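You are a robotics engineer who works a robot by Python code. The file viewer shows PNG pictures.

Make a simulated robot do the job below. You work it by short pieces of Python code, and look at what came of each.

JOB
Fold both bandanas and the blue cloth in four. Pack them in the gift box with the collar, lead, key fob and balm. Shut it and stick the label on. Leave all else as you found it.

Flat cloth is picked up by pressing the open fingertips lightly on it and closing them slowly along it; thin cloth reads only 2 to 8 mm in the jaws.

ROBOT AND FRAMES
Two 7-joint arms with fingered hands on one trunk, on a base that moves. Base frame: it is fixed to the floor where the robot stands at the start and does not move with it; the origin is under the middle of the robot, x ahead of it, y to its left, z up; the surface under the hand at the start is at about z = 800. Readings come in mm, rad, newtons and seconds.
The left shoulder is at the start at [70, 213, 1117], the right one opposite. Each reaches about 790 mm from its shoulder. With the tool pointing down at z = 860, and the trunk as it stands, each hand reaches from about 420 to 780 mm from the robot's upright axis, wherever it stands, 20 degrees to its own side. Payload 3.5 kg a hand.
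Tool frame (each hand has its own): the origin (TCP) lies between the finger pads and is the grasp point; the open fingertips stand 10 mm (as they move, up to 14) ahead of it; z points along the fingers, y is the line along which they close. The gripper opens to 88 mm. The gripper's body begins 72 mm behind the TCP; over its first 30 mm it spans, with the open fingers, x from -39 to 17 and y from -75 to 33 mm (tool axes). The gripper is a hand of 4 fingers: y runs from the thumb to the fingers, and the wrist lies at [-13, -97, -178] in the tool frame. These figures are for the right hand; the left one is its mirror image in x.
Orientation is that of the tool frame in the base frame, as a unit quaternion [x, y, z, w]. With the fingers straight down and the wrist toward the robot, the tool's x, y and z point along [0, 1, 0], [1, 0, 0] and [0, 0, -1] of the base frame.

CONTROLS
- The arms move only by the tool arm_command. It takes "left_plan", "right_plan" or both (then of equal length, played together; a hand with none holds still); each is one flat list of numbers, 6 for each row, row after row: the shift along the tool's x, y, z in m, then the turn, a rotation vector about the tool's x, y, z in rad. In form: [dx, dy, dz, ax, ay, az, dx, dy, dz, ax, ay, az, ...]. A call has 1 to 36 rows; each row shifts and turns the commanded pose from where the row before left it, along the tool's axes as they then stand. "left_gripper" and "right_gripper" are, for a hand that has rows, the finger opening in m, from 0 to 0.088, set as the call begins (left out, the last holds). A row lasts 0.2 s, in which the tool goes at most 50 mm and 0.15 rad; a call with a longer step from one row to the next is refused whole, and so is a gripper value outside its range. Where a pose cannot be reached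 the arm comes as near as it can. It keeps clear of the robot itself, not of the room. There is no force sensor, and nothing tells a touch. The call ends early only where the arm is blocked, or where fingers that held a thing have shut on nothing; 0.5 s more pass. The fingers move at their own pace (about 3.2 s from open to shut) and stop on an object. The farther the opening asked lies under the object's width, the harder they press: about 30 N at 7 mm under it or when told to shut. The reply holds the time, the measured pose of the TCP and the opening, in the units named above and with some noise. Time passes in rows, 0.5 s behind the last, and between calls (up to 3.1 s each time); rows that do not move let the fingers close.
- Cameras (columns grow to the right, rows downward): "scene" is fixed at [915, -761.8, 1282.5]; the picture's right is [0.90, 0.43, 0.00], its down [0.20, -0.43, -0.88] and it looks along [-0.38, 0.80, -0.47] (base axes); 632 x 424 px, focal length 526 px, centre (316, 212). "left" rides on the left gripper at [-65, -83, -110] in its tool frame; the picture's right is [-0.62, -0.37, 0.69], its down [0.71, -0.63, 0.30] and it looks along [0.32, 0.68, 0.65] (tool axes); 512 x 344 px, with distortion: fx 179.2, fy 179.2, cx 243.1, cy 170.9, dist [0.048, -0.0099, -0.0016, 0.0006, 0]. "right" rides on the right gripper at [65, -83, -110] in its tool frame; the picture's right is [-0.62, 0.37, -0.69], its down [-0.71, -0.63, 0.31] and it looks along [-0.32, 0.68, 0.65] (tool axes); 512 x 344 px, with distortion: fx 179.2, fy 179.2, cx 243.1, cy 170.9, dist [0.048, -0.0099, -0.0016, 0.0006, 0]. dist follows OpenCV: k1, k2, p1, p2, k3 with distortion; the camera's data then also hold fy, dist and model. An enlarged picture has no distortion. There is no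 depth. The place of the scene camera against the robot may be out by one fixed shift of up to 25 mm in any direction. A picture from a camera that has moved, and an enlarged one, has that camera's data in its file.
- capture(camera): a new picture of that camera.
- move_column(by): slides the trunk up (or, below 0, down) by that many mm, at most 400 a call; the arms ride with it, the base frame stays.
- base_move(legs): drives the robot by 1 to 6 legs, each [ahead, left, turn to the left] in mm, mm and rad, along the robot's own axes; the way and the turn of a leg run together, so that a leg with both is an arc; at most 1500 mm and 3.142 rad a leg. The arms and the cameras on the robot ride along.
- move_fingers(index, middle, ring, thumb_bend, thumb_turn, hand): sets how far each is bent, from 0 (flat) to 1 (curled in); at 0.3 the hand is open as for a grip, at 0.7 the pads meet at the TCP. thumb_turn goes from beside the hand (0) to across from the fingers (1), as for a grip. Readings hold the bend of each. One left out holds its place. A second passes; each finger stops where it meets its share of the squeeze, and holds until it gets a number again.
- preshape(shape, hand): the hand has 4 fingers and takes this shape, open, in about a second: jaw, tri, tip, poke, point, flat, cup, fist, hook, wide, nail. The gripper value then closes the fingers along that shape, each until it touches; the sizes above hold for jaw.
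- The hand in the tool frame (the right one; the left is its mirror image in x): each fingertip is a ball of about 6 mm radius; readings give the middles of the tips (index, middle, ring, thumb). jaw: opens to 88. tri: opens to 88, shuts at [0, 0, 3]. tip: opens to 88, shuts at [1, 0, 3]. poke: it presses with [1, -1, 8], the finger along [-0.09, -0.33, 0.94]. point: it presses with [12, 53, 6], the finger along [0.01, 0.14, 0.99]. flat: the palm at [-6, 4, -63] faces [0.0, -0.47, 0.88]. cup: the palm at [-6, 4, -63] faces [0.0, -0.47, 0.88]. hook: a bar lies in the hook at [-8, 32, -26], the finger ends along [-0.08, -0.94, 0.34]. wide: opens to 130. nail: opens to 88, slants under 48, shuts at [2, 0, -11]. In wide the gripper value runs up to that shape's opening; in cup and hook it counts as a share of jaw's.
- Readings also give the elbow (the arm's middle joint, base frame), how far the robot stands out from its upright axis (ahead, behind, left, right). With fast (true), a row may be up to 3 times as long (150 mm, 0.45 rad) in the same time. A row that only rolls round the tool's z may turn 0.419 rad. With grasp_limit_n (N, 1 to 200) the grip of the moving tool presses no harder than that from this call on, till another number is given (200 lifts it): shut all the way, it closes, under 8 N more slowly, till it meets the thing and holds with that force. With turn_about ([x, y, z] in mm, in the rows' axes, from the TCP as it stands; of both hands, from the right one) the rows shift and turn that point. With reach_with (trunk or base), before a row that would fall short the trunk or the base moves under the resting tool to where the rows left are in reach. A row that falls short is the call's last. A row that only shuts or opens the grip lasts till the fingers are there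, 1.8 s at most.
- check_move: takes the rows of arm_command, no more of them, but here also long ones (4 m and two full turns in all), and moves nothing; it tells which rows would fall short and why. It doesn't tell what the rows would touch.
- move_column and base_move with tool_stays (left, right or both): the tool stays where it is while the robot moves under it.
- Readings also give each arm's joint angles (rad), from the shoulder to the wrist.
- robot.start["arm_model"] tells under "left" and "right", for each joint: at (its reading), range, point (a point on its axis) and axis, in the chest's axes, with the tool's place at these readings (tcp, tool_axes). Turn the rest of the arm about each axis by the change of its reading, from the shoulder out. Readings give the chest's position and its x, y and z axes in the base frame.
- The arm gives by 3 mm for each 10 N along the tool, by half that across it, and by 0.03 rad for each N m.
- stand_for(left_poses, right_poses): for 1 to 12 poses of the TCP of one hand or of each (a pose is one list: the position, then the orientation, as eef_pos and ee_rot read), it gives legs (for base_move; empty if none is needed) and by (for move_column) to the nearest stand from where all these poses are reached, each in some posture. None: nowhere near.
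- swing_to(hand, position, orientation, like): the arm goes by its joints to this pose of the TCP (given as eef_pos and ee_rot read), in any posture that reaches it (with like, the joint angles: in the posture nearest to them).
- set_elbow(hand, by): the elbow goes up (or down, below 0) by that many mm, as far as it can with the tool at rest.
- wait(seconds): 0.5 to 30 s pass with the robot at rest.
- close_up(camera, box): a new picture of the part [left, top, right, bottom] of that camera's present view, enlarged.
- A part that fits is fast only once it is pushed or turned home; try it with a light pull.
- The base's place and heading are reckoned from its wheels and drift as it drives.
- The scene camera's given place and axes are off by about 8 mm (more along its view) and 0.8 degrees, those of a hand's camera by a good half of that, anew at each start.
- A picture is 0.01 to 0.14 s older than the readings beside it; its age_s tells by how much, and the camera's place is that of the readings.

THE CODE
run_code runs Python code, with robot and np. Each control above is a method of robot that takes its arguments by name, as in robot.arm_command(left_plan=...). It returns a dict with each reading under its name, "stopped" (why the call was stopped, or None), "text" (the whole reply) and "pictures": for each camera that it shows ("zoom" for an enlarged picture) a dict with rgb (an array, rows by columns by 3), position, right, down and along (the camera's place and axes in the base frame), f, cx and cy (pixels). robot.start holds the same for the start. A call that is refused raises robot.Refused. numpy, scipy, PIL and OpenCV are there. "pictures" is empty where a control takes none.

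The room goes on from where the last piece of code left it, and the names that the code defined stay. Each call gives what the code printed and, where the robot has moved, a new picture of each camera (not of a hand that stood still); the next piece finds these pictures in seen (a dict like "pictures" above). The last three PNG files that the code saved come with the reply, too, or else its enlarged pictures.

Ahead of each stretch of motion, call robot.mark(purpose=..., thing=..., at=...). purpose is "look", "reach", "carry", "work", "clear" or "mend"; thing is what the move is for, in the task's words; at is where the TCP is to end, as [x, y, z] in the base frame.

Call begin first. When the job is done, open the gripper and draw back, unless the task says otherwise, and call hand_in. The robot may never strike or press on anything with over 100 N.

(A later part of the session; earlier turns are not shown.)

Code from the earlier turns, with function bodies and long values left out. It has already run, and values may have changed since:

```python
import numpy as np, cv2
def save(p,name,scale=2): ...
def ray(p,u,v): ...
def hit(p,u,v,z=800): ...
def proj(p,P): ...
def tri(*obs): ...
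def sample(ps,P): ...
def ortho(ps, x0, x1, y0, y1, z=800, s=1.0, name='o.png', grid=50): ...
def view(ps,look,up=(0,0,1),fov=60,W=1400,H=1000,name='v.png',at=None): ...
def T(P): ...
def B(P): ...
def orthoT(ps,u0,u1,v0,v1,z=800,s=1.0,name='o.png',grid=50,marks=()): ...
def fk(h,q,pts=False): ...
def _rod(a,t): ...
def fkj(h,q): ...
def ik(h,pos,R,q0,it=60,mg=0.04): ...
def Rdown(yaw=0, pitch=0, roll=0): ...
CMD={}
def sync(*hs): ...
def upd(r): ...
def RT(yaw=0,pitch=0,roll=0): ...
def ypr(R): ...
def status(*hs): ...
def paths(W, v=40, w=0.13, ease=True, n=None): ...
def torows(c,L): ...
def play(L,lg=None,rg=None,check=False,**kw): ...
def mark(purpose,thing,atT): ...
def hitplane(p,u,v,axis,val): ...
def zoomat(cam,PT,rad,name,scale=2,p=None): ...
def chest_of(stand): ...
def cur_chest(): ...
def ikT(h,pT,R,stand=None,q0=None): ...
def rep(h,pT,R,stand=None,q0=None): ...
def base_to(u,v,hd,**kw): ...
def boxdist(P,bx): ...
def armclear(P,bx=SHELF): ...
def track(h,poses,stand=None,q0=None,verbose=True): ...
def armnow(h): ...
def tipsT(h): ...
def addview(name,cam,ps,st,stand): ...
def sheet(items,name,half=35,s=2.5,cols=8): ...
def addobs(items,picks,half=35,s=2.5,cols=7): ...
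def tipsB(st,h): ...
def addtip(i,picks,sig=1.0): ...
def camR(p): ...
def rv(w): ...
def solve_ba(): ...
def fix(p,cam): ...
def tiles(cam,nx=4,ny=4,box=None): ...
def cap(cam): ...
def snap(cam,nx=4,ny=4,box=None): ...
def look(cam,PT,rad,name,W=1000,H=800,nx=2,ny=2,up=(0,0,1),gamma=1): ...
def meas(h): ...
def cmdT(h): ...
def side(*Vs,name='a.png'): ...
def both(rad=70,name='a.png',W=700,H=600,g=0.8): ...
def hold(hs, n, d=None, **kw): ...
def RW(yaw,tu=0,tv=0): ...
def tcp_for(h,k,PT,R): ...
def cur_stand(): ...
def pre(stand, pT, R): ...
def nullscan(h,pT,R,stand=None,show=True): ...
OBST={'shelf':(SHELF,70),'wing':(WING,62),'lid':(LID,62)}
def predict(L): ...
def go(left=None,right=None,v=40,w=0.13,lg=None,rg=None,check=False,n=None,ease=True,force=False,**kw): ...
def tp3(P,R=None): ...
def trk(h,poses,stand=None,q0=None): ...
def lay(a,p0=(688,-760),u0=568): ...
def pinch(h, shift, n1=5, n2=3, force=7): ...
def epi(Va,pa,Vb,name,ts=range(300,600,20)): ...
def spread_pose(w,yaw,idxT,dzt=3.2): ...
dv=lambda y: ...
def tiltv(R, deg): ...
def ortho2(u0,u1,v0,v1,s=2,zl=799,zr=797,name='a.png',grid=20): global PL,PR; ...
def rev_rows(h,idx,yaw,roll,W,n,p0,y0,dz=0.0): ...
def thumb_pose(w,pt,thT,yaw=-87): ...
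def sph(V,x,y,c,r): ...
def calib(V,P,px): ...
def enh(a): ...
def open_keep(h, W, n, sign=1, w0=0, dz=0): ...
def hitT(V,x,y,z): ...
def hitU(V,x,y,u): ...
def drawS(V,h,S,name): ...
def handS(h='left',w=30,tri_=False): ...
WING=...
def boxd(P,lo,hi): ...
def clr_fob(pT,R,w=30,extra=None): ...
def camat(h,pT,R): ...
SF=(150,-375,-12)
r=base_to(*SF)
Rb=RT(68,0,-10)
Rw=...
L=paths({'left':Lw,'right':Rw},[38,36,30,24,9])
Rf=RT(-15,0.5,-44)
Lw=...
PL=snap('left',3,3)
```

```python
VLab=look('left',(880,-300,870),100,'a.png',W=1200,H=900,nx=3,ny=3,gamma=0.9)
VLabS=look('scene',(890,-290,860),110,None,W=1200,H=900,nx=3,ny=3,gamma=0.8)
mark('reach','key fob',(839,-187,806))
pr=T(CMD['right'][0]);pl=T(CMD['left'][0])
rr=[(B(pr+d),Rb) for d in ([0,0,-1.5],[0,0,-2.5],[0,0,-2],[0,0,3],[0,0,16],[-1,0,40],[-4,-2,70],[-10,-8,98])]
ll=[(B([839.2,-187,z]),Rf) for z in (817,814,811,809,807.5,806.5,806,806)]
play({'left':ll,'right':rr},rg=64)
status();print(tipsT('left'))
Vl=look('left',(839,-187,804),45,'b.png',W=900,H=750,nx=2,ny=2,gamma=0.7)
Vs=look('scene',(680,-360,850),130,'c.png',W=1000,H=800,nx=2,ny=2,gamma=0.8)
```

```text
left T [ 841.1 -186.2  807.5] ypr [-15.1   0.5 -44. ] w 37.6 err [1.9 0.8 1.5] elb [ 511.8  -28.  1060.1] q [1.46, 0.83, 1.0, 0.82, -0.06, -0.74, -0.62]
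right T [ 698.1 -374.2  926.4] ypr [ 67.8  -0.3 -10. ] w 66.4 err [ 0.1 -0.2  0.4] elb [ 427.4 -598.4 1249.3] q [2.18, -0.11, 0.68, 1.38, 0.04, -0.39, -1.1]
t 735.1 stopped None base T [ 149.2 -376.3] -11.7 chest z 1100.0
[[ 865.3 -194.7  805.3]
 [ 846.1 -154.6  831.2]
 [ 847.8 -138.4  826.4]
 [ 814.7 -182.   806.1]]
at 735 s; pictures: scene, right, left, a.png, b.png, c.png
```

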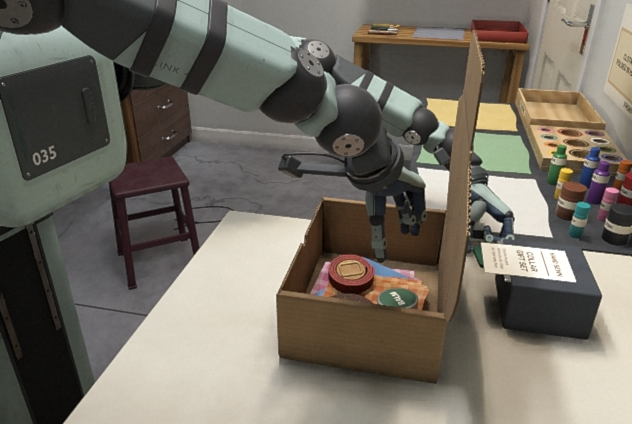

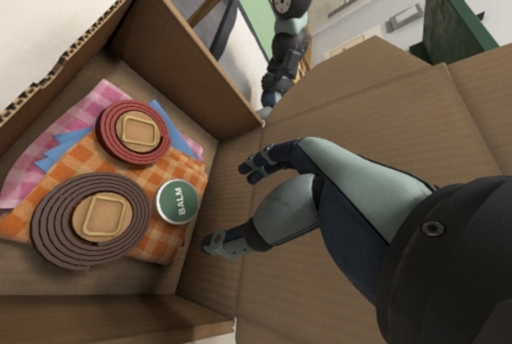

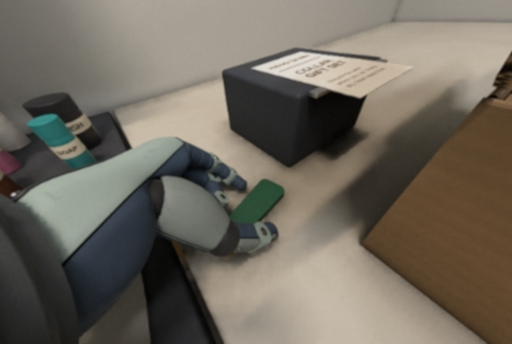

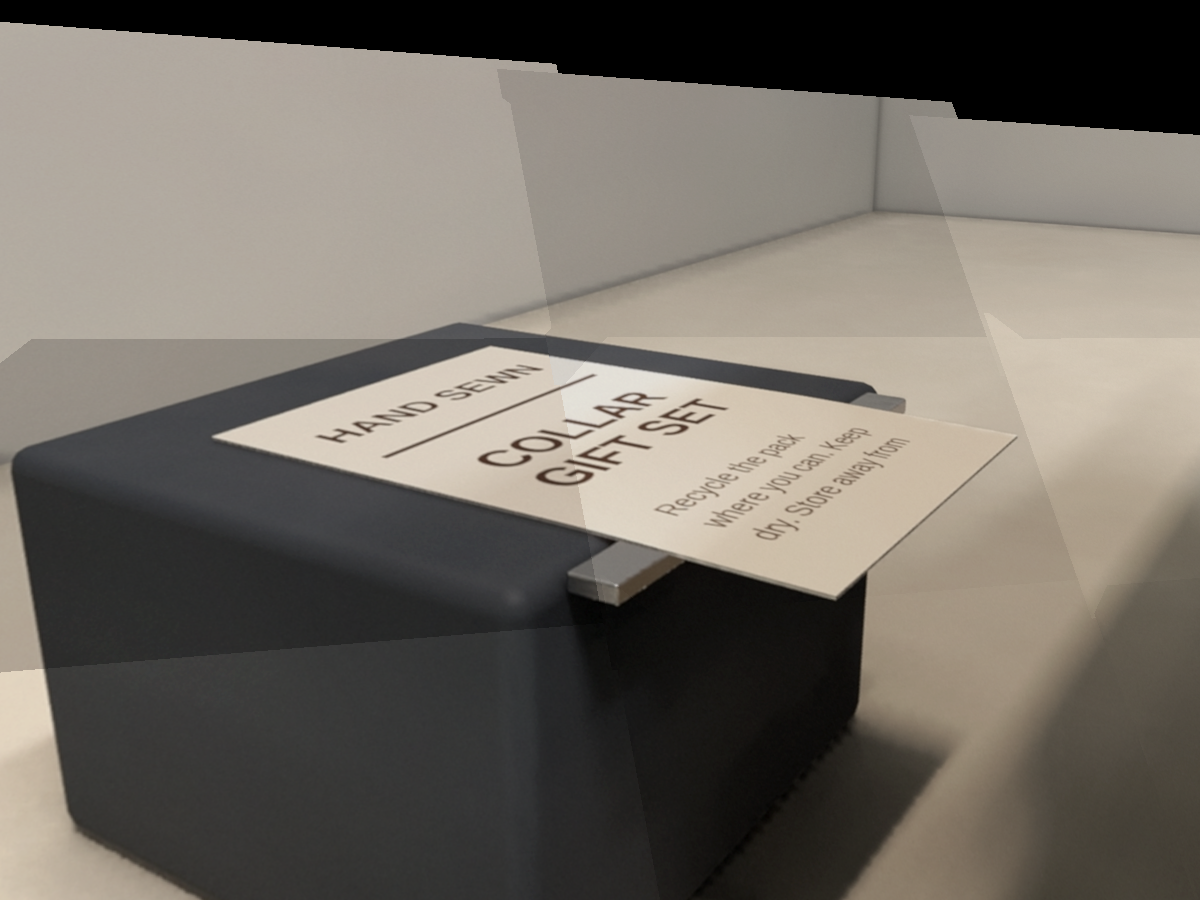

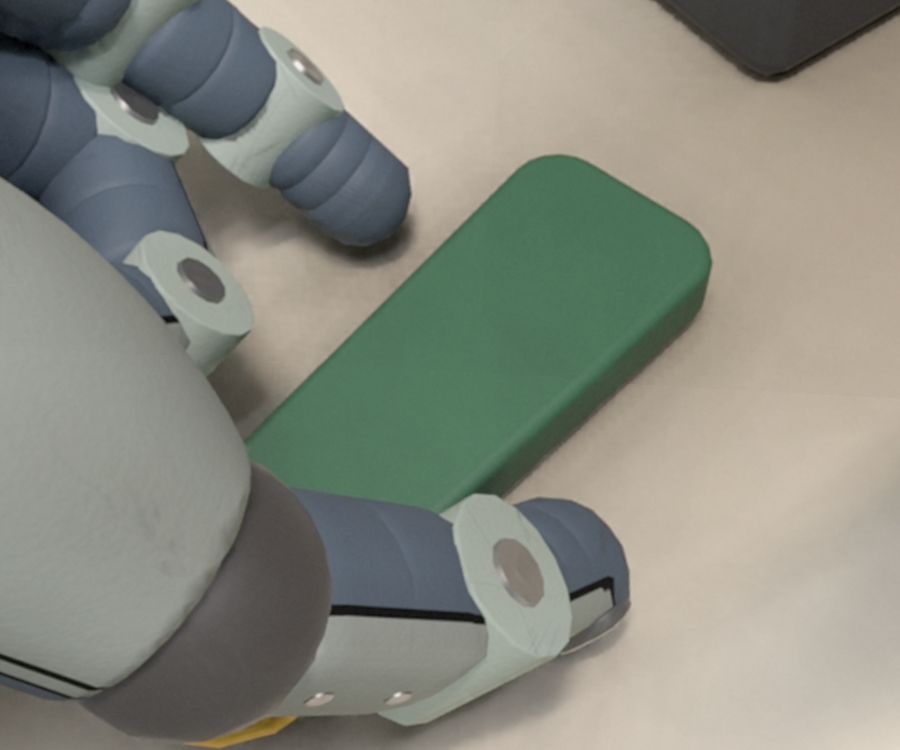

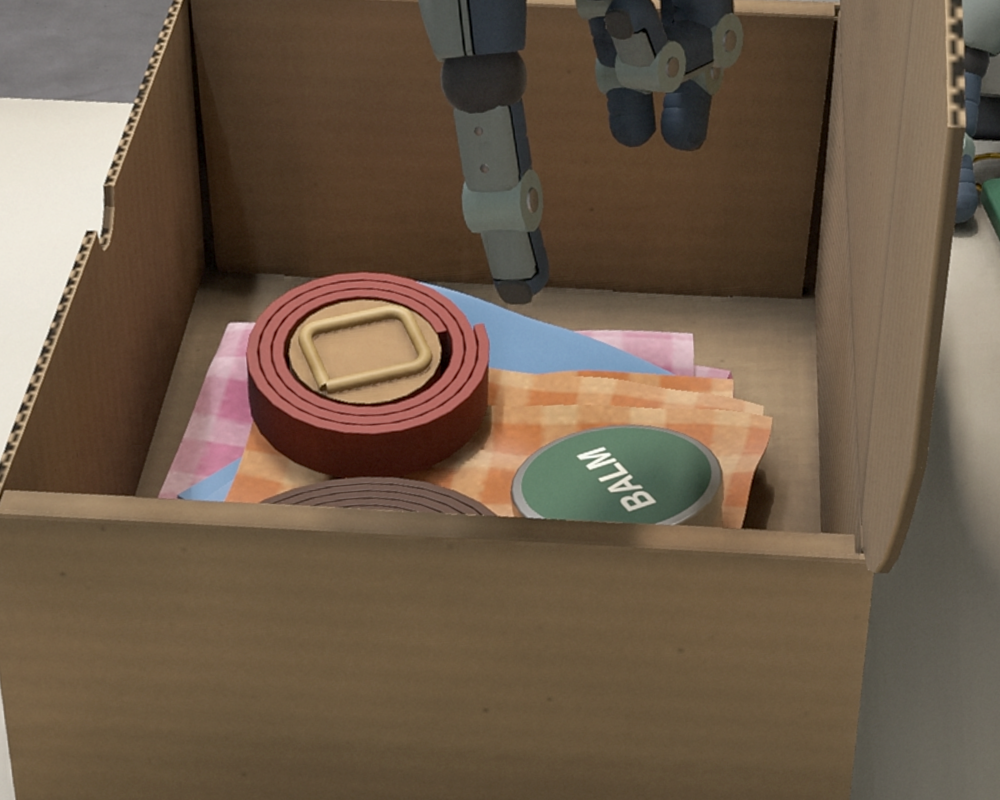

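```python
mark('carry','key fob',(712,-305,840))
p=T(CMD['left'][0])
play({'left':[(B(p+[-0.6,0,0.3]),Rf)]*7},lg=0,grasp_limit_n=7)
status();print(tipsT('left'))
Vl=look('left',(839,-187,804),45,'b.png',W=900,H=750,nx=2,ny=2,gamma=0.7)
```

```text
left T [ 840.4 -186.3  806.7] ypr [-15.1   0.7 -44. ] w 20.8 err [1.8 0.7 0.4] elb [ 512.1  -26.9 1060. ] q [1.46, 0.83, 1.0, 0.83, -0.07, -0.74, -0.62]
right T [ 698.4 -374.5  926.2] ypr [ 67.8  -0.3 -10. ] w 66.4 err [ 0.4 -0.5  0.2] elb [ 427.4 -598.4 1249.3] q [2.18, -0.11, 0.68, 1.38, 0.04, -0.39, -1.1]
t 737.4 stopped None base T [ 149.2 -376.3] -11.7 chest z 1099.9
[[ 853.5 -192.3  806. ]
 [ 847.2 -148.   836.4]
 [ 849.1 -134.6  831.3]
 [ 823.2 -185.   806.3]]
at 737 s; pictures: scene, left, b.png
```

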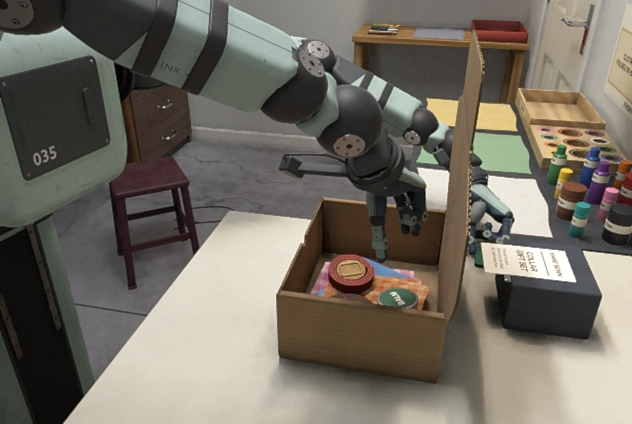

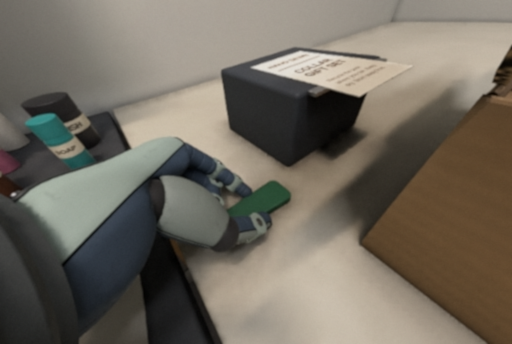

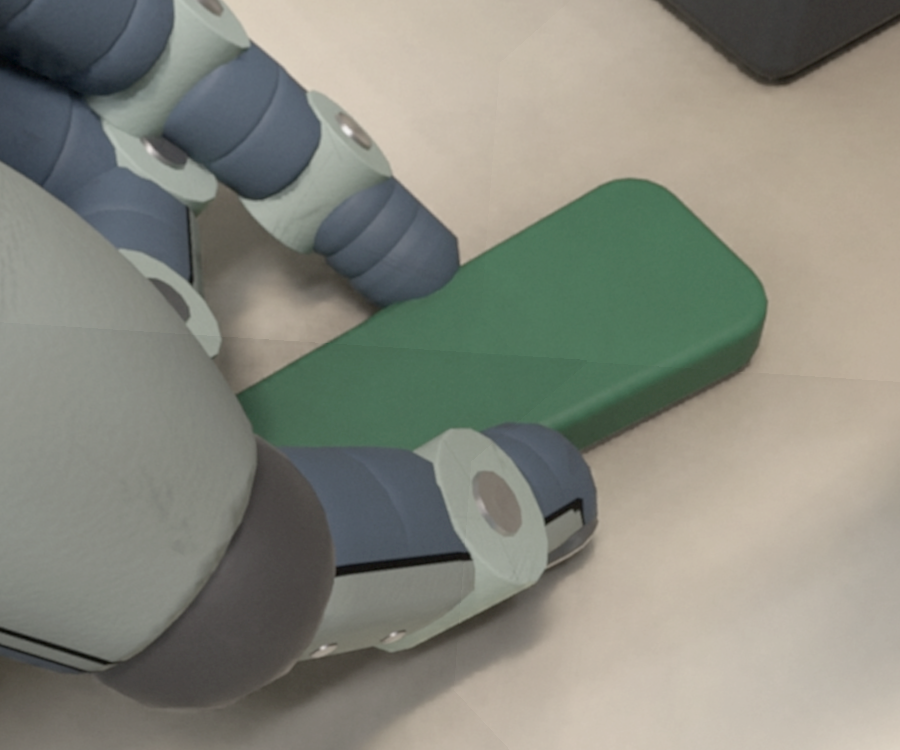

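```python
go(left=[((838,-185,813),Rf),((835,-180,822),Rf)],v=[4,8])
status()
Vl=look('left',T(meas('left')[0]),45,'b.png',W=900,H=750,nx=2,ny=2,gamma=0.7)
```

```text
left T [ 835.5 -179.9  821.2] ypr [-15.2   0.4 -43.9] w 21.2 err [ 0.5  0.1 -0.8] elb [ 506.5  -15.3 1074. ] q [1.52, 0.88, 0.97, 0.91, -0.04, -0.73, -0.63]
right T [ 698.6 -374.4  926.2] ypr [ 67.8  -0.3 -10. ] w 66.4 err [ 0.6 -0.4  0.2] elb [ 427.3 -599.6 1249.9] q [2.19, -0.11, 0.68, 1.38, 0.04, -0.39, -1.1]
t 738.8 stopped None base T [ 149.2 -376.3] -11.7 chest z 1100.0
at 739 s; pictures: scene, left, b.png
```

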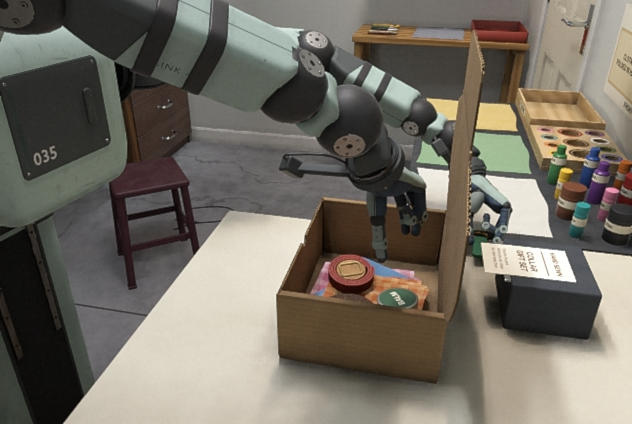

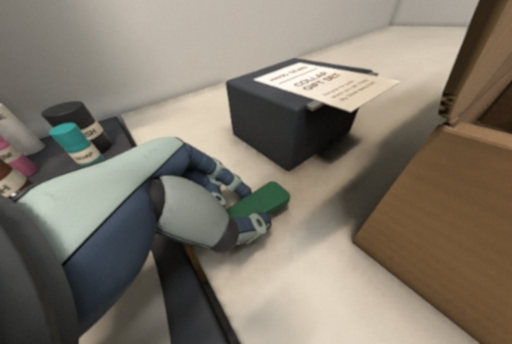

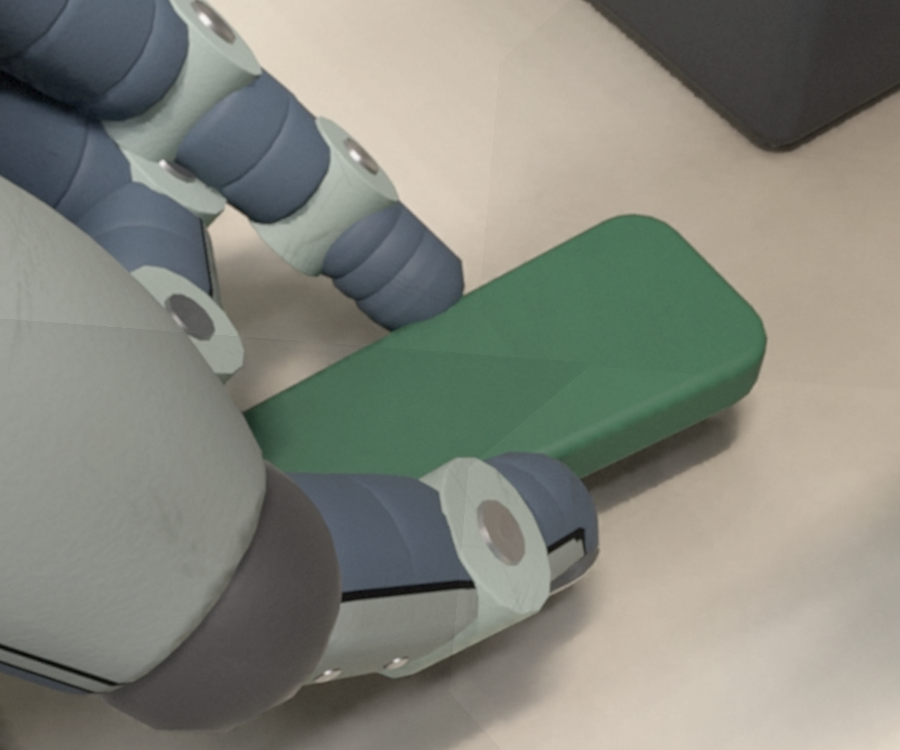

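```python
def clr_box(h,pT,R,w=30,items=True,wing=True):
    S=handS(h,w);P=T(B(pT)+S[:,:3]@R.T);r=S[:,3]
    if h=='right':P=P+[4,0,2]
    out={}
    if wing:
        dw=np.array([max(0,-cv2.pointPolygonTest(WING,(float(p[1]),float(p[2])),True)) for p in P])
        out['wing']=np.hypot(dw,P[:,0]-768)-r
    out['walls']=np.min([boxd(P,lo,hi) for lo,hi in [((575,-484,790),(580,-222,900)),((575,-236,790),(770,-222,900)),((575,-484,790),(770,-471,900)),((766,-484,790),(771,-222,900))]],0)-r
    if items:
        out['items']=np.min([np.hypot(np.maximum(0,np.hypot(P[:,0]-a,P[:,1]-b)-rr),np.maximum(0,P[:,2]-zt)) for a,b,rr,zt in [(642,-318,33,842),(649,-402,40,838),(713,-366,28,836)]],0)-r
    return {k:(round(float(v.min())),int(v.argmin())) for k,v in out.items()}
Rp_=RT(70,0,-44)
Lw=[((800,-160,836),Rf),((745,-155,865),RT(-10,0,-44)),((700,-170,925),RT(10,0,-44)),((700,-250,940),RT(45,0,-44)),((720,-305,905),RT(66,0,-44)),((724,-312,860),Rp_),((724,-312,836),Rp_)]
Rr=RT(0,0,62)
Rw=[((685,-395,955),RT(62,0,-5)),((665,-450,985),RT(48,0,8)),((665,-530,1000),RT(28,0,28)),((685,-595,1000),RT(10,0,48)),((705,-612,998),RT(3,0,58)),((715,-615,995),Rr),((718,-615,995),Rr)]
vv=[24,30,32,32,26,20,9]
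L=paths({'left':Lw,'right':Rw},vv)
for (p,R),(p2,R2) in zip(L['left'],L['right']): print(T(p).round(),clr_box('left',T(p),R,21),T(p2).round(),clr_box('right',T(p2),R2,66,False))
go(left=Lw,right=Rw,v=vv,check=True)
q=trk('left',Lw);q=trk('right',Rw)
```

```text
[ 826. -173.  825.] {'wing': (28, 24), 'walls': (59, 16), 'items': (184, 16)} [ 694. -378.  935.] {'wing': (34, 5), 'walls': (55, 0)}
[ 806. -162.  833.] {'wing': (45, 25), 'walls': (60, 16), 'items': (178, 16)} [ 687. -391.  951.] {'wing': (38, 5), 'walls': (62, 16)}
[ 785. -158.  843.] {'wing': (59, 25), 'walls': (59, 0), 'items': (167, 16)} [ 679. -407.  964.] {'wing': (42, 7), 'walls': (65, 16)}
[ 762. -156.  854.] {'wing': (58, 3), 'walls': (55, 0), 'items': (156, 16)} [ 669. -429.  977.] {'wing': (47, 7), 'walls': (71, 16)}
[ 744. -155.  866.] {'wing': (47, 2), 'walls': (56, 0), 'items': (148, 16)} [ 665. -452.  985.] {'wing': (46, 7), 'walls': (79, 16)}
[ 728. -157.  882.] {'wing': (38, 2), 'walls': (56, 0), 'items': (142, 16)} [ 665. -473.  991.] {'wing': (44, 7), 'walls': (86, 16)}
[ 713. -160.  901.] {'wing': (34, 2), 'walls': (54, 0), 'items': (138, 16)} [ 665. -495.  996.] {'wing': (42, 7), 'walls': (90, 0)}
[ 703. -165.  918.] {'wing': (36, 2), 'walls': (50, 16), 'items': (138, 16)} [ 665. -516.  999.] {'wing': (41, 7), 'walls': (93, 0)}
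[ 700. -172.  926.] {'wing': (38, 2), 'walls': (46, 16), 'items': (135, 16)} [ 665. -534. 1000.] {'wing': (40, 2), 'walls': (98, 0)}
[ 700. -183.  931.] {'wing': (39, 2), 'walls': (38, 16), 'items': (129, 16)} [ 667. -550. 1000.] {'wing': (37, 2), 'walls': (105, 0)}
[ 700. -200.  935.] {'wing': (43, 2), 'walls': (30, 16), 'items': (119, 16)} [ 671. -565. 1000.] {'wing': (34, 2), 'walls': (114, 0)}
[ 700. -219.  938.] {'wing': (45, 1), 'walls': (31, 16), 'items': (109, 16)} [ 676. -579. 1000.] {'wing': (37, 2), 'walls': (123, 0)}
[ 700. -239.  940.] {'wing': (48, 1), 'walls': (32, 0), 'items': (102, 16)} [ 682. -590. 1000.] {'wing': (40, 1), 'walls': (132, 0)}
[ 701. -258.  939.] {'wing': (48, 0), 'walls': (32, 0), 'items': (95, 16)} [ 688. -598. 1000.] {'wing': (44, 0), 'walls': (140, 0)}
[ 709. -282.  928.] {'wing': (42, 0), 'walls': (32, 5), 'items': (84, 16)} [ 695. -606.  999.] {'wing': (45, 0), 'walls': (146, 0)}
[ 718. -301.  912.] {'wing': (35, 0), 'walls': (24, 5), 'items': (72, 16)} [ 702. -611.  998.] {'wing': (47, 0), 'walls': (151, 0)}
[ 721. -308.  895.] {'wing': (33, 0), 'walls': (22, 5), 'items': (53, 16)} [ 708. -613.  997.] {'wing': (49, 0), 'walls': (153, 0)}
[ 723. -311.  873.] {'wing': (37, 1), 'walls': (19, 7), 'items': (32, 16)} [ 713. -615.  996.] {'wing': (50, 0), 'walls': (154, 0)}
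[ 724. -312.  857.] {'wing': (45, 1), 'walls': (20, 7), 'items': (16, 16)} [ 715. -615.  995.] {'wing': (50, 0), 'walls': (154, 0)}
[ 724. -312.  846.] {'wing': (51, 2), 'walls': (15, 21), 'items': (7, 16)} [ 717. -615.  995.] {'wing': (50, 0), 'walls': (154, 0)}
[ 724. -312.  838.] {'wing': (54, 2), 'walls': (11, 21), 'items': (4, 16)} [ 718. -615.  995.] {'wing': (50, 0), 'walls': (154, 0)}
[ 724. -312.  836.] {'wing': (56, 2), 'walls': (10, 22), 'items': (3, 17)} [ 718. -615.  995.] {'wing': (50, 0), 'walls': (154, 0)}
left {'shelf': 459, 'wing': 89, 'lid': 158} ik miss 0
right {'shelf': 22, 'wing': 98, 'lid': 98} ik miss 0
22 rows: every row is in reach
   l [ 800 -160  836] [-15.   0. -44.] OK q 1.65 1.03 0.90 1.14 0.01 -0.66 -0.68 elb [ 481.   24. 1094.] j5 [679.   7. 991.] {'shelf': 657, 'wing': 86, 'lid': 157} cam [ 726. -110.  960.]
   l [ 745 -155  865] [-10.  -0. -44.] OK q 1.91 1.29 0.82 1.56 0.21 -0.42 -0.75 elb [ 422.   74. 1114.] j5 [ 619.   15. 1027.] {'shelf': 657, 'wing': 103, 'lid': 173} cam [ 668. -111.  989.]
   l [ 700 -170  925] [ 10.  -0. -44.] OK q 2.16 1.57 0.93 2.08 0.57 0.13 -0.50 elb [ 352.  107. 1097.] j5 [ 538.  -17. 1086.] {'shelf': 657, 'wing': 123, 'lid': 185} cam [ 613. -155. 1049.]
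   l [ 700 -250  940] [ 45.  -0. -44.] OK q 2.16 0.80 0.94 2.31 1.29 0.78 1.15 elb [ 493.  -26. 1209.] j5 [ 525. -232. 1130.] {'shelf': 616, 'wing': 157, 'lid': 177} cam [ 620. -288. 1064.]
   l [ 720 -305  905] [ 66.  -0. -44.] OK q 2.11 0.12 0.77 1.99 1.43 0.44 1.89 elb [ 524. -217. 1233.] j5 [ 530. -378. 1078.] {'shelf': 477, 'wing': 161, 'lid': 161} cam [ 659. -369. 1029.]
   l [ 724 -312  860] [ 70.  -0. -44.] OK q 1.97 0.02 0.72 1.85 1.43 0.43 1.97 elb [ 533. -248. 1195.] j5 [ 539. -400. 1031.] {'shelf': 460, 'wing': 156, 'lid': 156} cam [ 668. -380.  984.]
   l [ 724 -312  836] [ 70.  -0. -44.] OK q 1.91 -0.00 0.69 1.80 1.41 0.47 1.98 elb [ 537. -255. 1176.] j5 [ 541. -401. 1007.] {'shelf': 461, 'wing': 156, 'lid': 156} cam [ 668. -380.  960.]
   r [ 685 -395  955] [62. -0. -5.] OK q 2.25 -0.01 0.71 1.45 0.07 -0.43 -1.00 elb [ 416. -620. 1269.] j5 [ 586. -512. 1173.] {'shelf': 234, 'wing': 99, 'lid': 99} cam [ 580. -433. 1059.]
   r [ 665 -450  985] [48. -0.  8.] OK q 2.30 0.19 0.73 1.55 0.13 -0.52 -0.80 elb [ 393. -678. 1281.] j5 [ 574. -576. 1198.] {'shelf': 209, 'wing': 107, 'lid': 107} cam [ 573. -479. 1103.]
   r [ 665 -530 1000] [28. -0. 28.] OK q 2.25 0.49 0.73 1.56 0.13 -0.60 -0.57 elb [ 366. -758. 1253.] j5 [ 565. -683. 1185.] {'shelf': 147, 'wing': 118, 'lid': 128} cam [ 589. -564. 1128.]
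   r [ 685 -595 1000] [10. -0. 48.] OK q 2.10 0.74 0.80 1.51 0.05 -0.59 -0.36 elb [ 341. -816. 1200.] j5 [ 550. -771. 1137.] {'shelf': 69, 'wing': 144, 'lid': 198} cam [ 610. -647. 1122.]
   r [ 705 -612  998] [ 3. -0. 58.] OK q 1.97 0.80 0.88 1.45 -0.04 -0.57 -0.25 elb [ 340. -828. 1170.] j5 [ 551. -795. 1103.] {'shelf': 34, 'wing': 199, 'lid': 266} cam [ 625. -675. 1111.]
   r [ 715 -615  995] [ 0. -0. 62.] OK q 1.90 0.81 0.92 1.43 -0.09 -0.54 -0.20 elb [ 342. -830. 1156.] j5 [ 552. -799. 1087.] {'shelf': 22, 'wing': 212, 'lid': 282} cam [ 632. -682. 1104.]
   r [ 718 -615  995] [ 0. -0. 62.] OK q 1.90 0.80 0.92 1.41 -0.09 -0.55 -0.20 elb [ 344. -828. 1156.] j5 [ 554. -798. 1087.] {'shelf': 22, 'wing': 212, 'lid': 282} cam [ 635. -682. 1104.]
at 739 s; pictures: scene
```

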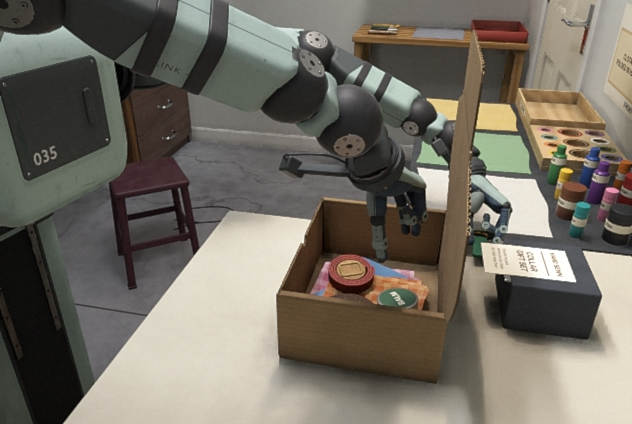

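```python
Rp_=RT(-24,0,-26)
Lw=[((800,-160,836),Rf),((745,-155,865),RT(-16,0,-42)),((703,-172,922),RT(-18,0,-38)),((698,-245,938),RT(-22,0,-32)),((705,-300,905),Rp_),((707,-307,870),Rp_),((707,-307,850),Rp_)]
Rr=RT(12,0,22)
Rw=[((688,-390,950),RT(62,0,-7)),((672,-425,975),RT(52,0,0)),((664,-480,992),RT(38,0,8)),((666,-535,1000),RT(24,0,16)),((672,-565,1000),RT(16,0,20)),((676,-578,1000),Rr),((677,-580,1000),Rr)]
vv=[24,30,32,32,26,20,12]
L=paths({'left':Lw,'right':Rw},vv)
for (p,R),(p2,R2) in zip(L['left'],L['right']): print(T(p).round(),clr_box('left',T(p),R,21),T(p2).round(),clr_box('right',T(p2),R2,66,False))
print(clr_box('left',(707,-307,834),Rp_,32))
go(left=Lw,right=Rw,v=vv,check=True)
q=trk('left',Lw[-3:]);q=trk('right',Rw[-2:])
```

```text
[ 827. -173.  825.] {'wing': (28, 24), 'walls': (59, 16), 'items': (185, 16)} [ 696. -377.  933.] {'wing': (33, 5), 'walls': (53, 0)}
[ 807. -162.  833.] {'wing': (44, 25), 'walls': (60, 16), 'items': (179, 16)} [ 690. -386.  946.] {'wing': (37, 5), 'walls': (61, 16)}
[ 784. -158.  843.] {'wing': (59, 25), 'walls': (59, 0), 'items': (167, 16)} [ 683. -399.  958.] {'wing': (41, 5), 'walls': (64, 16)}
[ 757. -155.  857.] {'wing': (52, 3), 'walls': (54, 0), 'items': (154, 16)} [ 675. -415.  970.] {'wing': (46, 7), 'walls': (68, 16)}
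[ 734. -156.  876.] {'wing': (35, 3), 'walls': (53, 0), 'items': (146, 16)} [ 670. -435.  979.] {'wing': (48, 7), 'walls': (73, 16)}
[ 713. -163.  904.] {'wing': (19, 3), 'walls': (47, 0), 'items': (142, 16)} [ 666. -459.  987.] {'wing': (49, 7), 'walls': (81, 16)}
[ 703. -174.  923.] {'wing': (20, 3), 'walls': (40, 0), 'items': (140, 16)} [ 664. -483.  993.] {'wing': (49, 7), 'walls': (86, 0)}
[ 700. -201.  932.] {'wing': (15, 7), 'walls': (27, 0), 'items': (124, 16)} [ 665. -507.  997.] {'wing': (47, 2), 'walls': (90, 0)}
[ 698. -236.  938.] {'wing': (16, 7), 'walls': (30, 16), 'items': (107, 16)} [ 666. -530. 1000.] {'wing': (43, 2), 'walls': (97, 0)}
[ 699. -263.  934.] {'wing': (15, 7), 'walls': (33, 16), 'items': (93, 16)} [ 667. -545. 1000.] {'wing': (40, 2), 'walls': (103, 0)}
[ 702. -287.  920.] {'wing': (12, 7), 'walls': (39, 17), 'items': (74, 16)} [ 670. -556. 1000.] {'wing': (37, 2), 'walls': (109, 0)}
[ 705. -301.  903.] {'wing': (9, 7), 'walls': (28, 5), 'items': (57, 16)} [ 672. -566. 1000.] {'wing': (34, 2), 'walls': (115, 0)}
[ 707. -306.  884.] {'wing': (8, 7), 'walls': (14, 5), 'items': (38, 16)} [ 675. -574. 1000.] {'wing': (34, 2), 'walls': (121, 0)}
[ 707. -307.  867.] {'wing': (7, 7), 'walls': (11, 5), 'items': (24, 16)} [ 676. -578. 1000.] {'wing': (35, 2), 'walls': (125, 0)}
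[ 707. -307.  855.] {'wing': (7, 7), 'walls': (8, 7), 'items': (16, 16)} [ 677. -580. 1000.] {'wing': (35, 2), 'walls': (126, 0)}
[ 707. -307.  850.] {'wing': (7, 7), 'walls': (6, 7), 'items': (14, 16)} [ 677. -580. 1000.] {'wing': (35, 2), 'walls': (126, 0)}
{'wing': (10, 7), 'walls': (-1, 13), 'items': (8, 17)}
left {'shelf': 657, 'wing': 87, 'lid': 87} ik miss 0
right {'shelf': 156, 'wing': 98, 'lid': 98} ik miss 0
16 rows: every row is in reach
   l [ 705 -300  905] [-24.  -0. -26.] OK q 2.14 0.96 0.80 1.87 0.43 -0.09 -0.68 elb [ 474.   14. 1182.] j5 [ 618. -141. 1110.] {'shelf': 657, 'wing': 28, 'lid': 72} cam [ 625. -276. 1032.]
   l [ 707 -307  870] [-24.  -0. -26.] OK q 2.04 0.93 0.79 1.84 0.35 -0.04 -0.70 elb [ 487.    5. 1167.] j5 [ 623. -146. 1076.] {'shelf': 657, 'wing': 85, 'lid': 85} cam [ 627. -283.  997.]
   l [ 707 -307  850] [-24.  -0. -26.] OK q 1.98 0.92 0.78 1.83 0.31 -0.02 -0.73 elb [ 492.    2. 1158.] j5 [ 624. -146. 1056.] {'shelf': 657, 'wing': 85, 'lid': 85} cam [ 627. -283.  977.]
   r [ 676 -578 1000] [12. -0. 22.] OK q 2.37 0.53 0.65 1.67 0.25 -0.38 -0.47 elb [ 342. -765. 1273.] j5 [ 540. -691. 1201.] {'shelf': 155, 'wing': 101, 'lid': 101} cam [ 591. -577. 1126.]
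   r [ 677 -580 1000] [12. -0. 22.] OK q 2.36 0.53 0.65 1.67 0.25 -0.38 -0.47 elb [ 342. -765. 1273.] j5 [ 541. -692. 1201.] {'shelf': 155, 'wing': 167, 'lid': 220} cam [ 592. -579. 1126.]
at 739 s; pictures: scene
```

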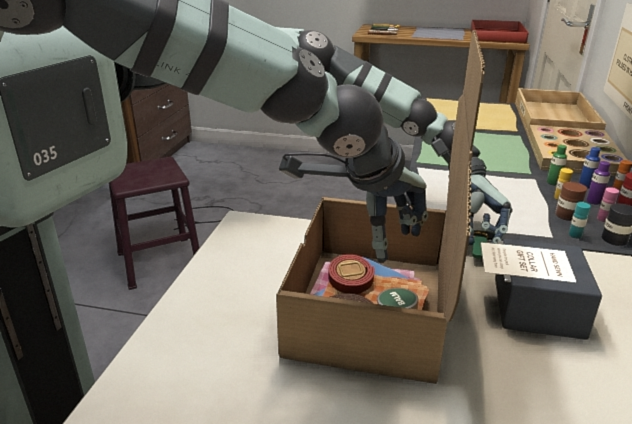

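```python
ax_t=Rf.T@B([np.cos(np.radians(80)),np.sin(np.radians(80)),0])  # fob axis toward the ring, tool frame
res=[]
for yaw in range(-90,75,15):
  for roll in (-40,-30,-20,-10,0,10):
    for pitch in (0,10,20):
      R=RT(yaw,pitch,roll);a=T(R@ax_t);tilt=np.degrees(np.arcsin(a[2]));ah=a[:2]/np.linalg.norm(a[:2])
      best=None
      for u in (700,706,712,718,724):
        for v in (-300,-306,-312,-318):
          pts=[np.array([u,v])+s*ah for s in (-18,0,20,36)]
          fc=min(min(np.hypot(*(p-[a_,b_]))-r_-12 for a_,b_,r_ in [(642,-318,33),(713,-366,28)]) for p in pts)
          wc=min(min(766-p[0]-12,-242-p[1]-12) for p in pts)
          c=clr_box('left',(u,v,836),R,32);m=min(c['wing'][0],c['walls'][0],c['items'][0]+8,fc+12,wc+8)
          if best is None or m>best[0]:best=(round(m),u,v,round(fc),round(wc),c)
      res.append((best[0],yaw,pitch,roll,round(tilt),best[1:]))
res.sort(key=lambda r:-r[0]+0.1*abs(r[4])+0.15*r[2])
for r in res[:16]:print(r)
```

```text
(20, 45, 10, -10, 32, (718, -300, 14, 21, {'wing': (32, 2), 'walls': (20, 7), 'items': (12, 17)}))
(20, -45, 0, 10, 54, (706, -300, 8, 17, {'wing': (26, 7), 'walls': (21, 5), 'items': (12, 1)}))
(17, 45, 0, -10, 34, (718, -306, 12, 22, {'wing': (26, 3), 'walls': (17, 7), 'items': (11, 17)}))
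(18, 45, 0, 0, 44, (712, -306, 9, 28, {'wing': (24, 3), 'walls': (20, 2), 'items': (10, 17)}))
(18, 60, 0, 0, 44, (718, -300, 9, 19, {'wing': (19, 24), 'walls': (19, 2), 'items': (10, 17)}))
(17, 60, 10, -20, 23, (718, -300, 7, 19, {'wing': (41, 2), 'walls': (18, 7), 'items': (9, 17)}))
(19, 45, 20, -10, 30, (718, -300, 11, 20, {'wing': (35, 2), 'walls': (24, 1), 'items': (11, 17)}))
(17, -60, 0, 0, 44, (706, -300, 5, 19, {'wing': (17, 7), 'walls': (17, 5), 'items': (10, 1)}))
(17, -30, 0, 0, 44, (706, -300, 11, 13, {'wing': (19, 7), 'walls': (17, 5), 'items': (10, 17)}))
(15, 60, 0, -20, 24, (718, -306, 6, 20, {'wing': (41, 2), 'walls': (15, 7), 'items': (7, 16)}))
(18, -30, 10, 0, 42, (712, -300, 9, 11, {'wing': (24, 7), 'walls': (18, 5), 'items': (13, 17)}))
(18, 45, 10, 0, 42, (718, -300, 12, 20, {'wing': (27, 3), 'walls': (18, 2), 'items': (12, 17)}))
(16, 45, 10, -20, 23, (718, -306, 12, 21, {'wing': (36, 2), 'walls': (16, 7), 'items': (10, 17)}))
(17, 45, 20, -20, 21, (724, -300, 18, 15, {'wing': (33, 2), 'walls': (17, 22), 'items': (10, 18)}))
(16, -75, 0, 0, 44, (706, -300, 4, 15, {'wing': (20, 7), 'walls': (16, 19), 'items': (8, 1)}))
(17, -60, 0, 10, 54, (712, -300, 11, 14, {'wing': (23, 7), 'walls': (18, 5), 'items': (9, 1)}))
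at 739 s; pictures: none, as the robot has not moved
```

```python
Rp_=RT(45,5,-17)
Lw=[((800,-160,836),Rf),((742,-155,862),RT(-12,0,-42)),((696,-172,922),RT(2,0,-36)),((696,-245,940),RT(24,2,-27)),((713,-300,910),RT(42,5,-19)),((718,-308,872),Rp_),((718,-308,852),Rp_)]
L=paths({'left':Lw,'right':Rw},vv)
mn={}
for (p,R) in L['left']:
    c=clr_box('left',T(p),R,21)
    for k in c: mn[k]=min(mn.get(k,999),c[k][0])
print(mn,clr_box('left',(718,-308,834),Rp_,32))
go(left=Lw,right=Rw,v=vv,check=True)
q=trk('left',Lw[-4:])
```

```text
{'wing': 27, 'walls': 21, 'items': 16} {'wing': (35, 2), 'walls': (17, 7), 'items': (8, 17)}
left {'shelf': 497, 'wing': 89, 'lid': 135} ik miss 0
right {'shelf': 156, 'wing': 98, 'lid': 98} ik miss 0
17 rows: every row is in reach
   l [ 696 -245  940] [ 24.   2. -27.] OK q 2.26 0.95 0.93 2.22 1.07 0.51 0.37 elb [ 464.   13. 1207.] j5 [ 544. -189. 1157.] {'shelf': 655, 'wing': 56, 'lid': 112} cam [ 619. -288. 1065.]
   l [ 713 -300  910] [ 42.   5. -19.] OK q 2.11 0.35 0.95 1.95 1.40 0.37 1.01 elb [ 526. -151. 1231.] j5 [ 558. -346. 1128.] {'shelf': 516, 'wing': 141, 'lid': 141} cam [ 661. -382. 1027.]
   l [ 718 -308  872] [ 45.   5. -17.] OK q 2.01 0.26 0.92 1.83 1.41 0.37 1.06 elb [ 538. -180. 1207.] j5 [ 571. -369. 1092.] {'shelf': 499, 'wing': 133, 'lid': 133} cam [ 673. -395.  988.]
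   l [ 718 -308  852] [ 45.   5. -17.] OK q 1.96 0.24 0.89 1.81 1.38 0.41 1.07 elb [ 543. -185. 1194.] j5 [ 574. -370. 1073.] {'shelf': 499, 'wing': 133, 'lid': 133} cam [ 673. -395.  968.]
at 739 s; pictures: scene
```

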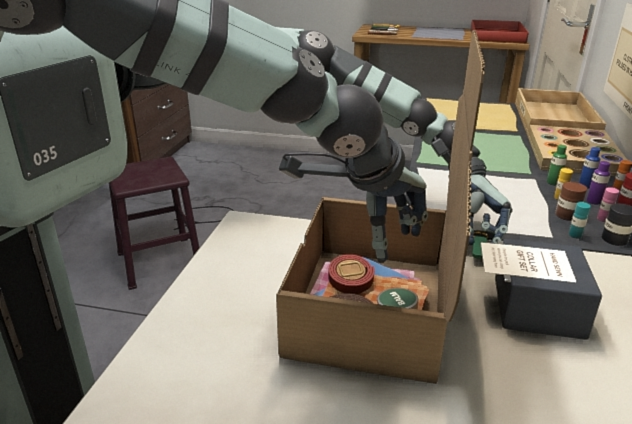

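```python
Rp_=RT(38,5,-15)
Lw=[((800,-160,836),Rf),((742,-155,862),RT(-12,0,-42)),((696,-172,922),RT(0,0,-36)),((696,-245,940),RT(20,2,-26)),((712,-300,910),RT(35,5,-17)),((716,-308,872),Rp_),((716,-308,852),Rp_)]
print(clr_box('left',(716,-308,834),Rp_,32))
go(left=Lw,right=Rw,v=vv)
status();print(tipsT('left'))
Vl=look('left',(712,-310,835),75,'b.png',W=1000,H=800,nx=2,ny=2,gamma=0.7)
Vs=look('scene',(712,-310,840),75,'a.png',W=1000,H=800,nx=2,ny=2,gamma=0.7)
```

```text
{'wing': (34, 2), 'walls': (16, 7), 'items': (8, 17)}
left T [ 716.4 -307.8  851.6] ypr [ 38.    4.7 -15. ] w 20.8 err [ 0.4  0.2 -0.4] elb [ 531.4 -187.3 1220.1] q [2.07, 0.23, 0.76, 1.9, 1.2, 0.4, 0.98]
right T [ 677.7 -580.1  999.5] ypr [12.   0.  21.9] w 66.4 err [ 0.7 -0.1 -0.5] elb [ 341.4 -766.5 1272.9] q [2.36, 0.52, 0.67, 1.67, 0.27, -0.38, -0.47]
t 743.4 stopped None base T [ 149.2 -376.3] -11.7 chest z 1100.2
[[ 728.5 -298.8  849.3]
 [ 699.9 -298.   892.6]
 [ 689.  -286.   895.5]
 [ 705.  -320.   848.9]]
at 743 s; pictures: scene, right, left, b.png, a.png
```

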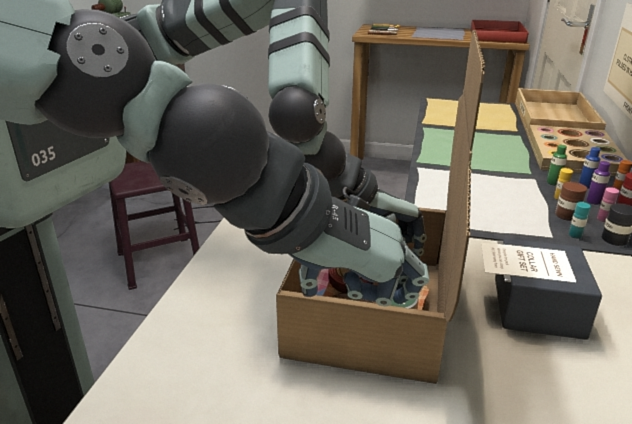

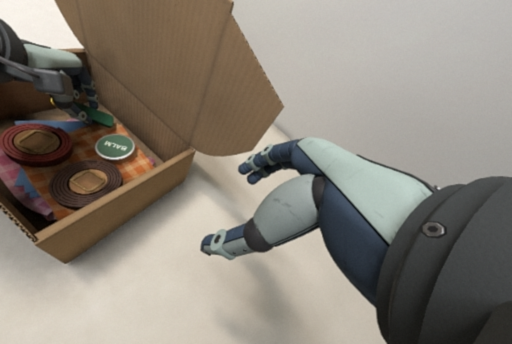

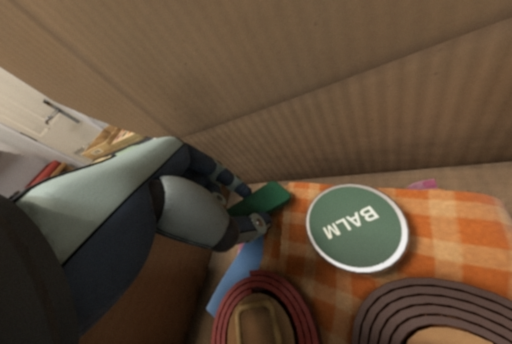

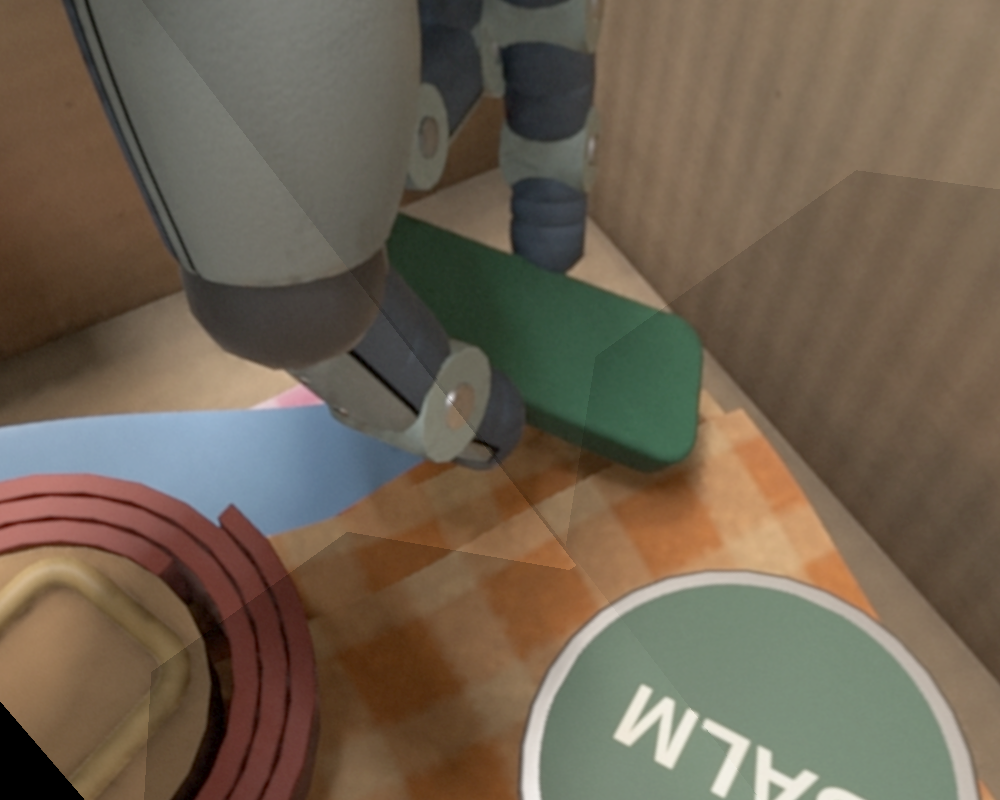

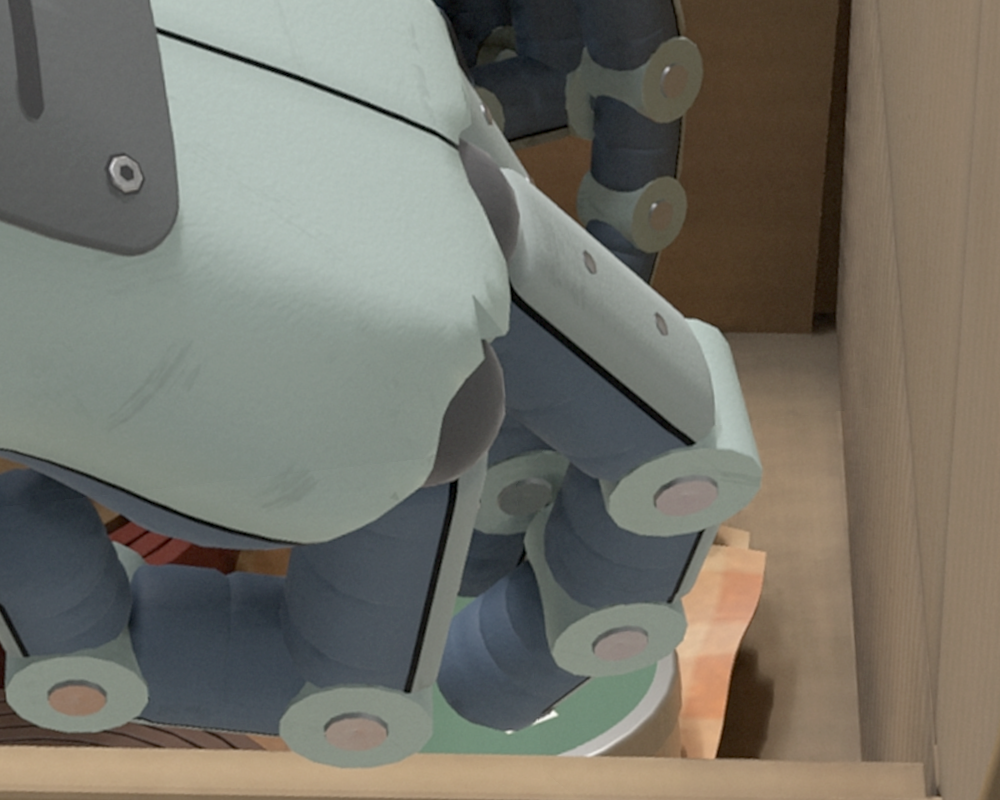

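```python
go(left=[((713,-311,843),Rp_),((712,-312,837),Rp_)],v=[6,4])
status()
Vl=look('left',(712,-310,832),70,'b.png',W=1000,H=800,nx=2,ny=2,gamma=0.7)
Vr=look('right',(712,-310,835),60,'a.png',W=1000,H=800,nx=1,ny=1,gamma=0.7)
```

```text
left T [ 712.4 -311.9  836.7] ypr [ 38.    4.7 -15. ] w 20.8 err [ 0.4  0.1 -0.3] elb [ 534.7 -195.  1210.1] q [2.03, 0.21, 0.75, 1.89, 1.2, 0.42, 1.01]
right T [ 677.4 -580.   999.8] ypr [12.   0.  21.9] w 66.4 err [ 0.4  0.  -0.2] elb [ 341.4 -766.5 1272.9] q [2.36, 0.52, 0.67, 1.67, 0.27, -0.38, -0.47]
t 744.6 stopped None base T [ 149.2 -376.3] -11.7 chest z 1100.2
at 745 s; pictures: scene, left, b.png, a.png
```

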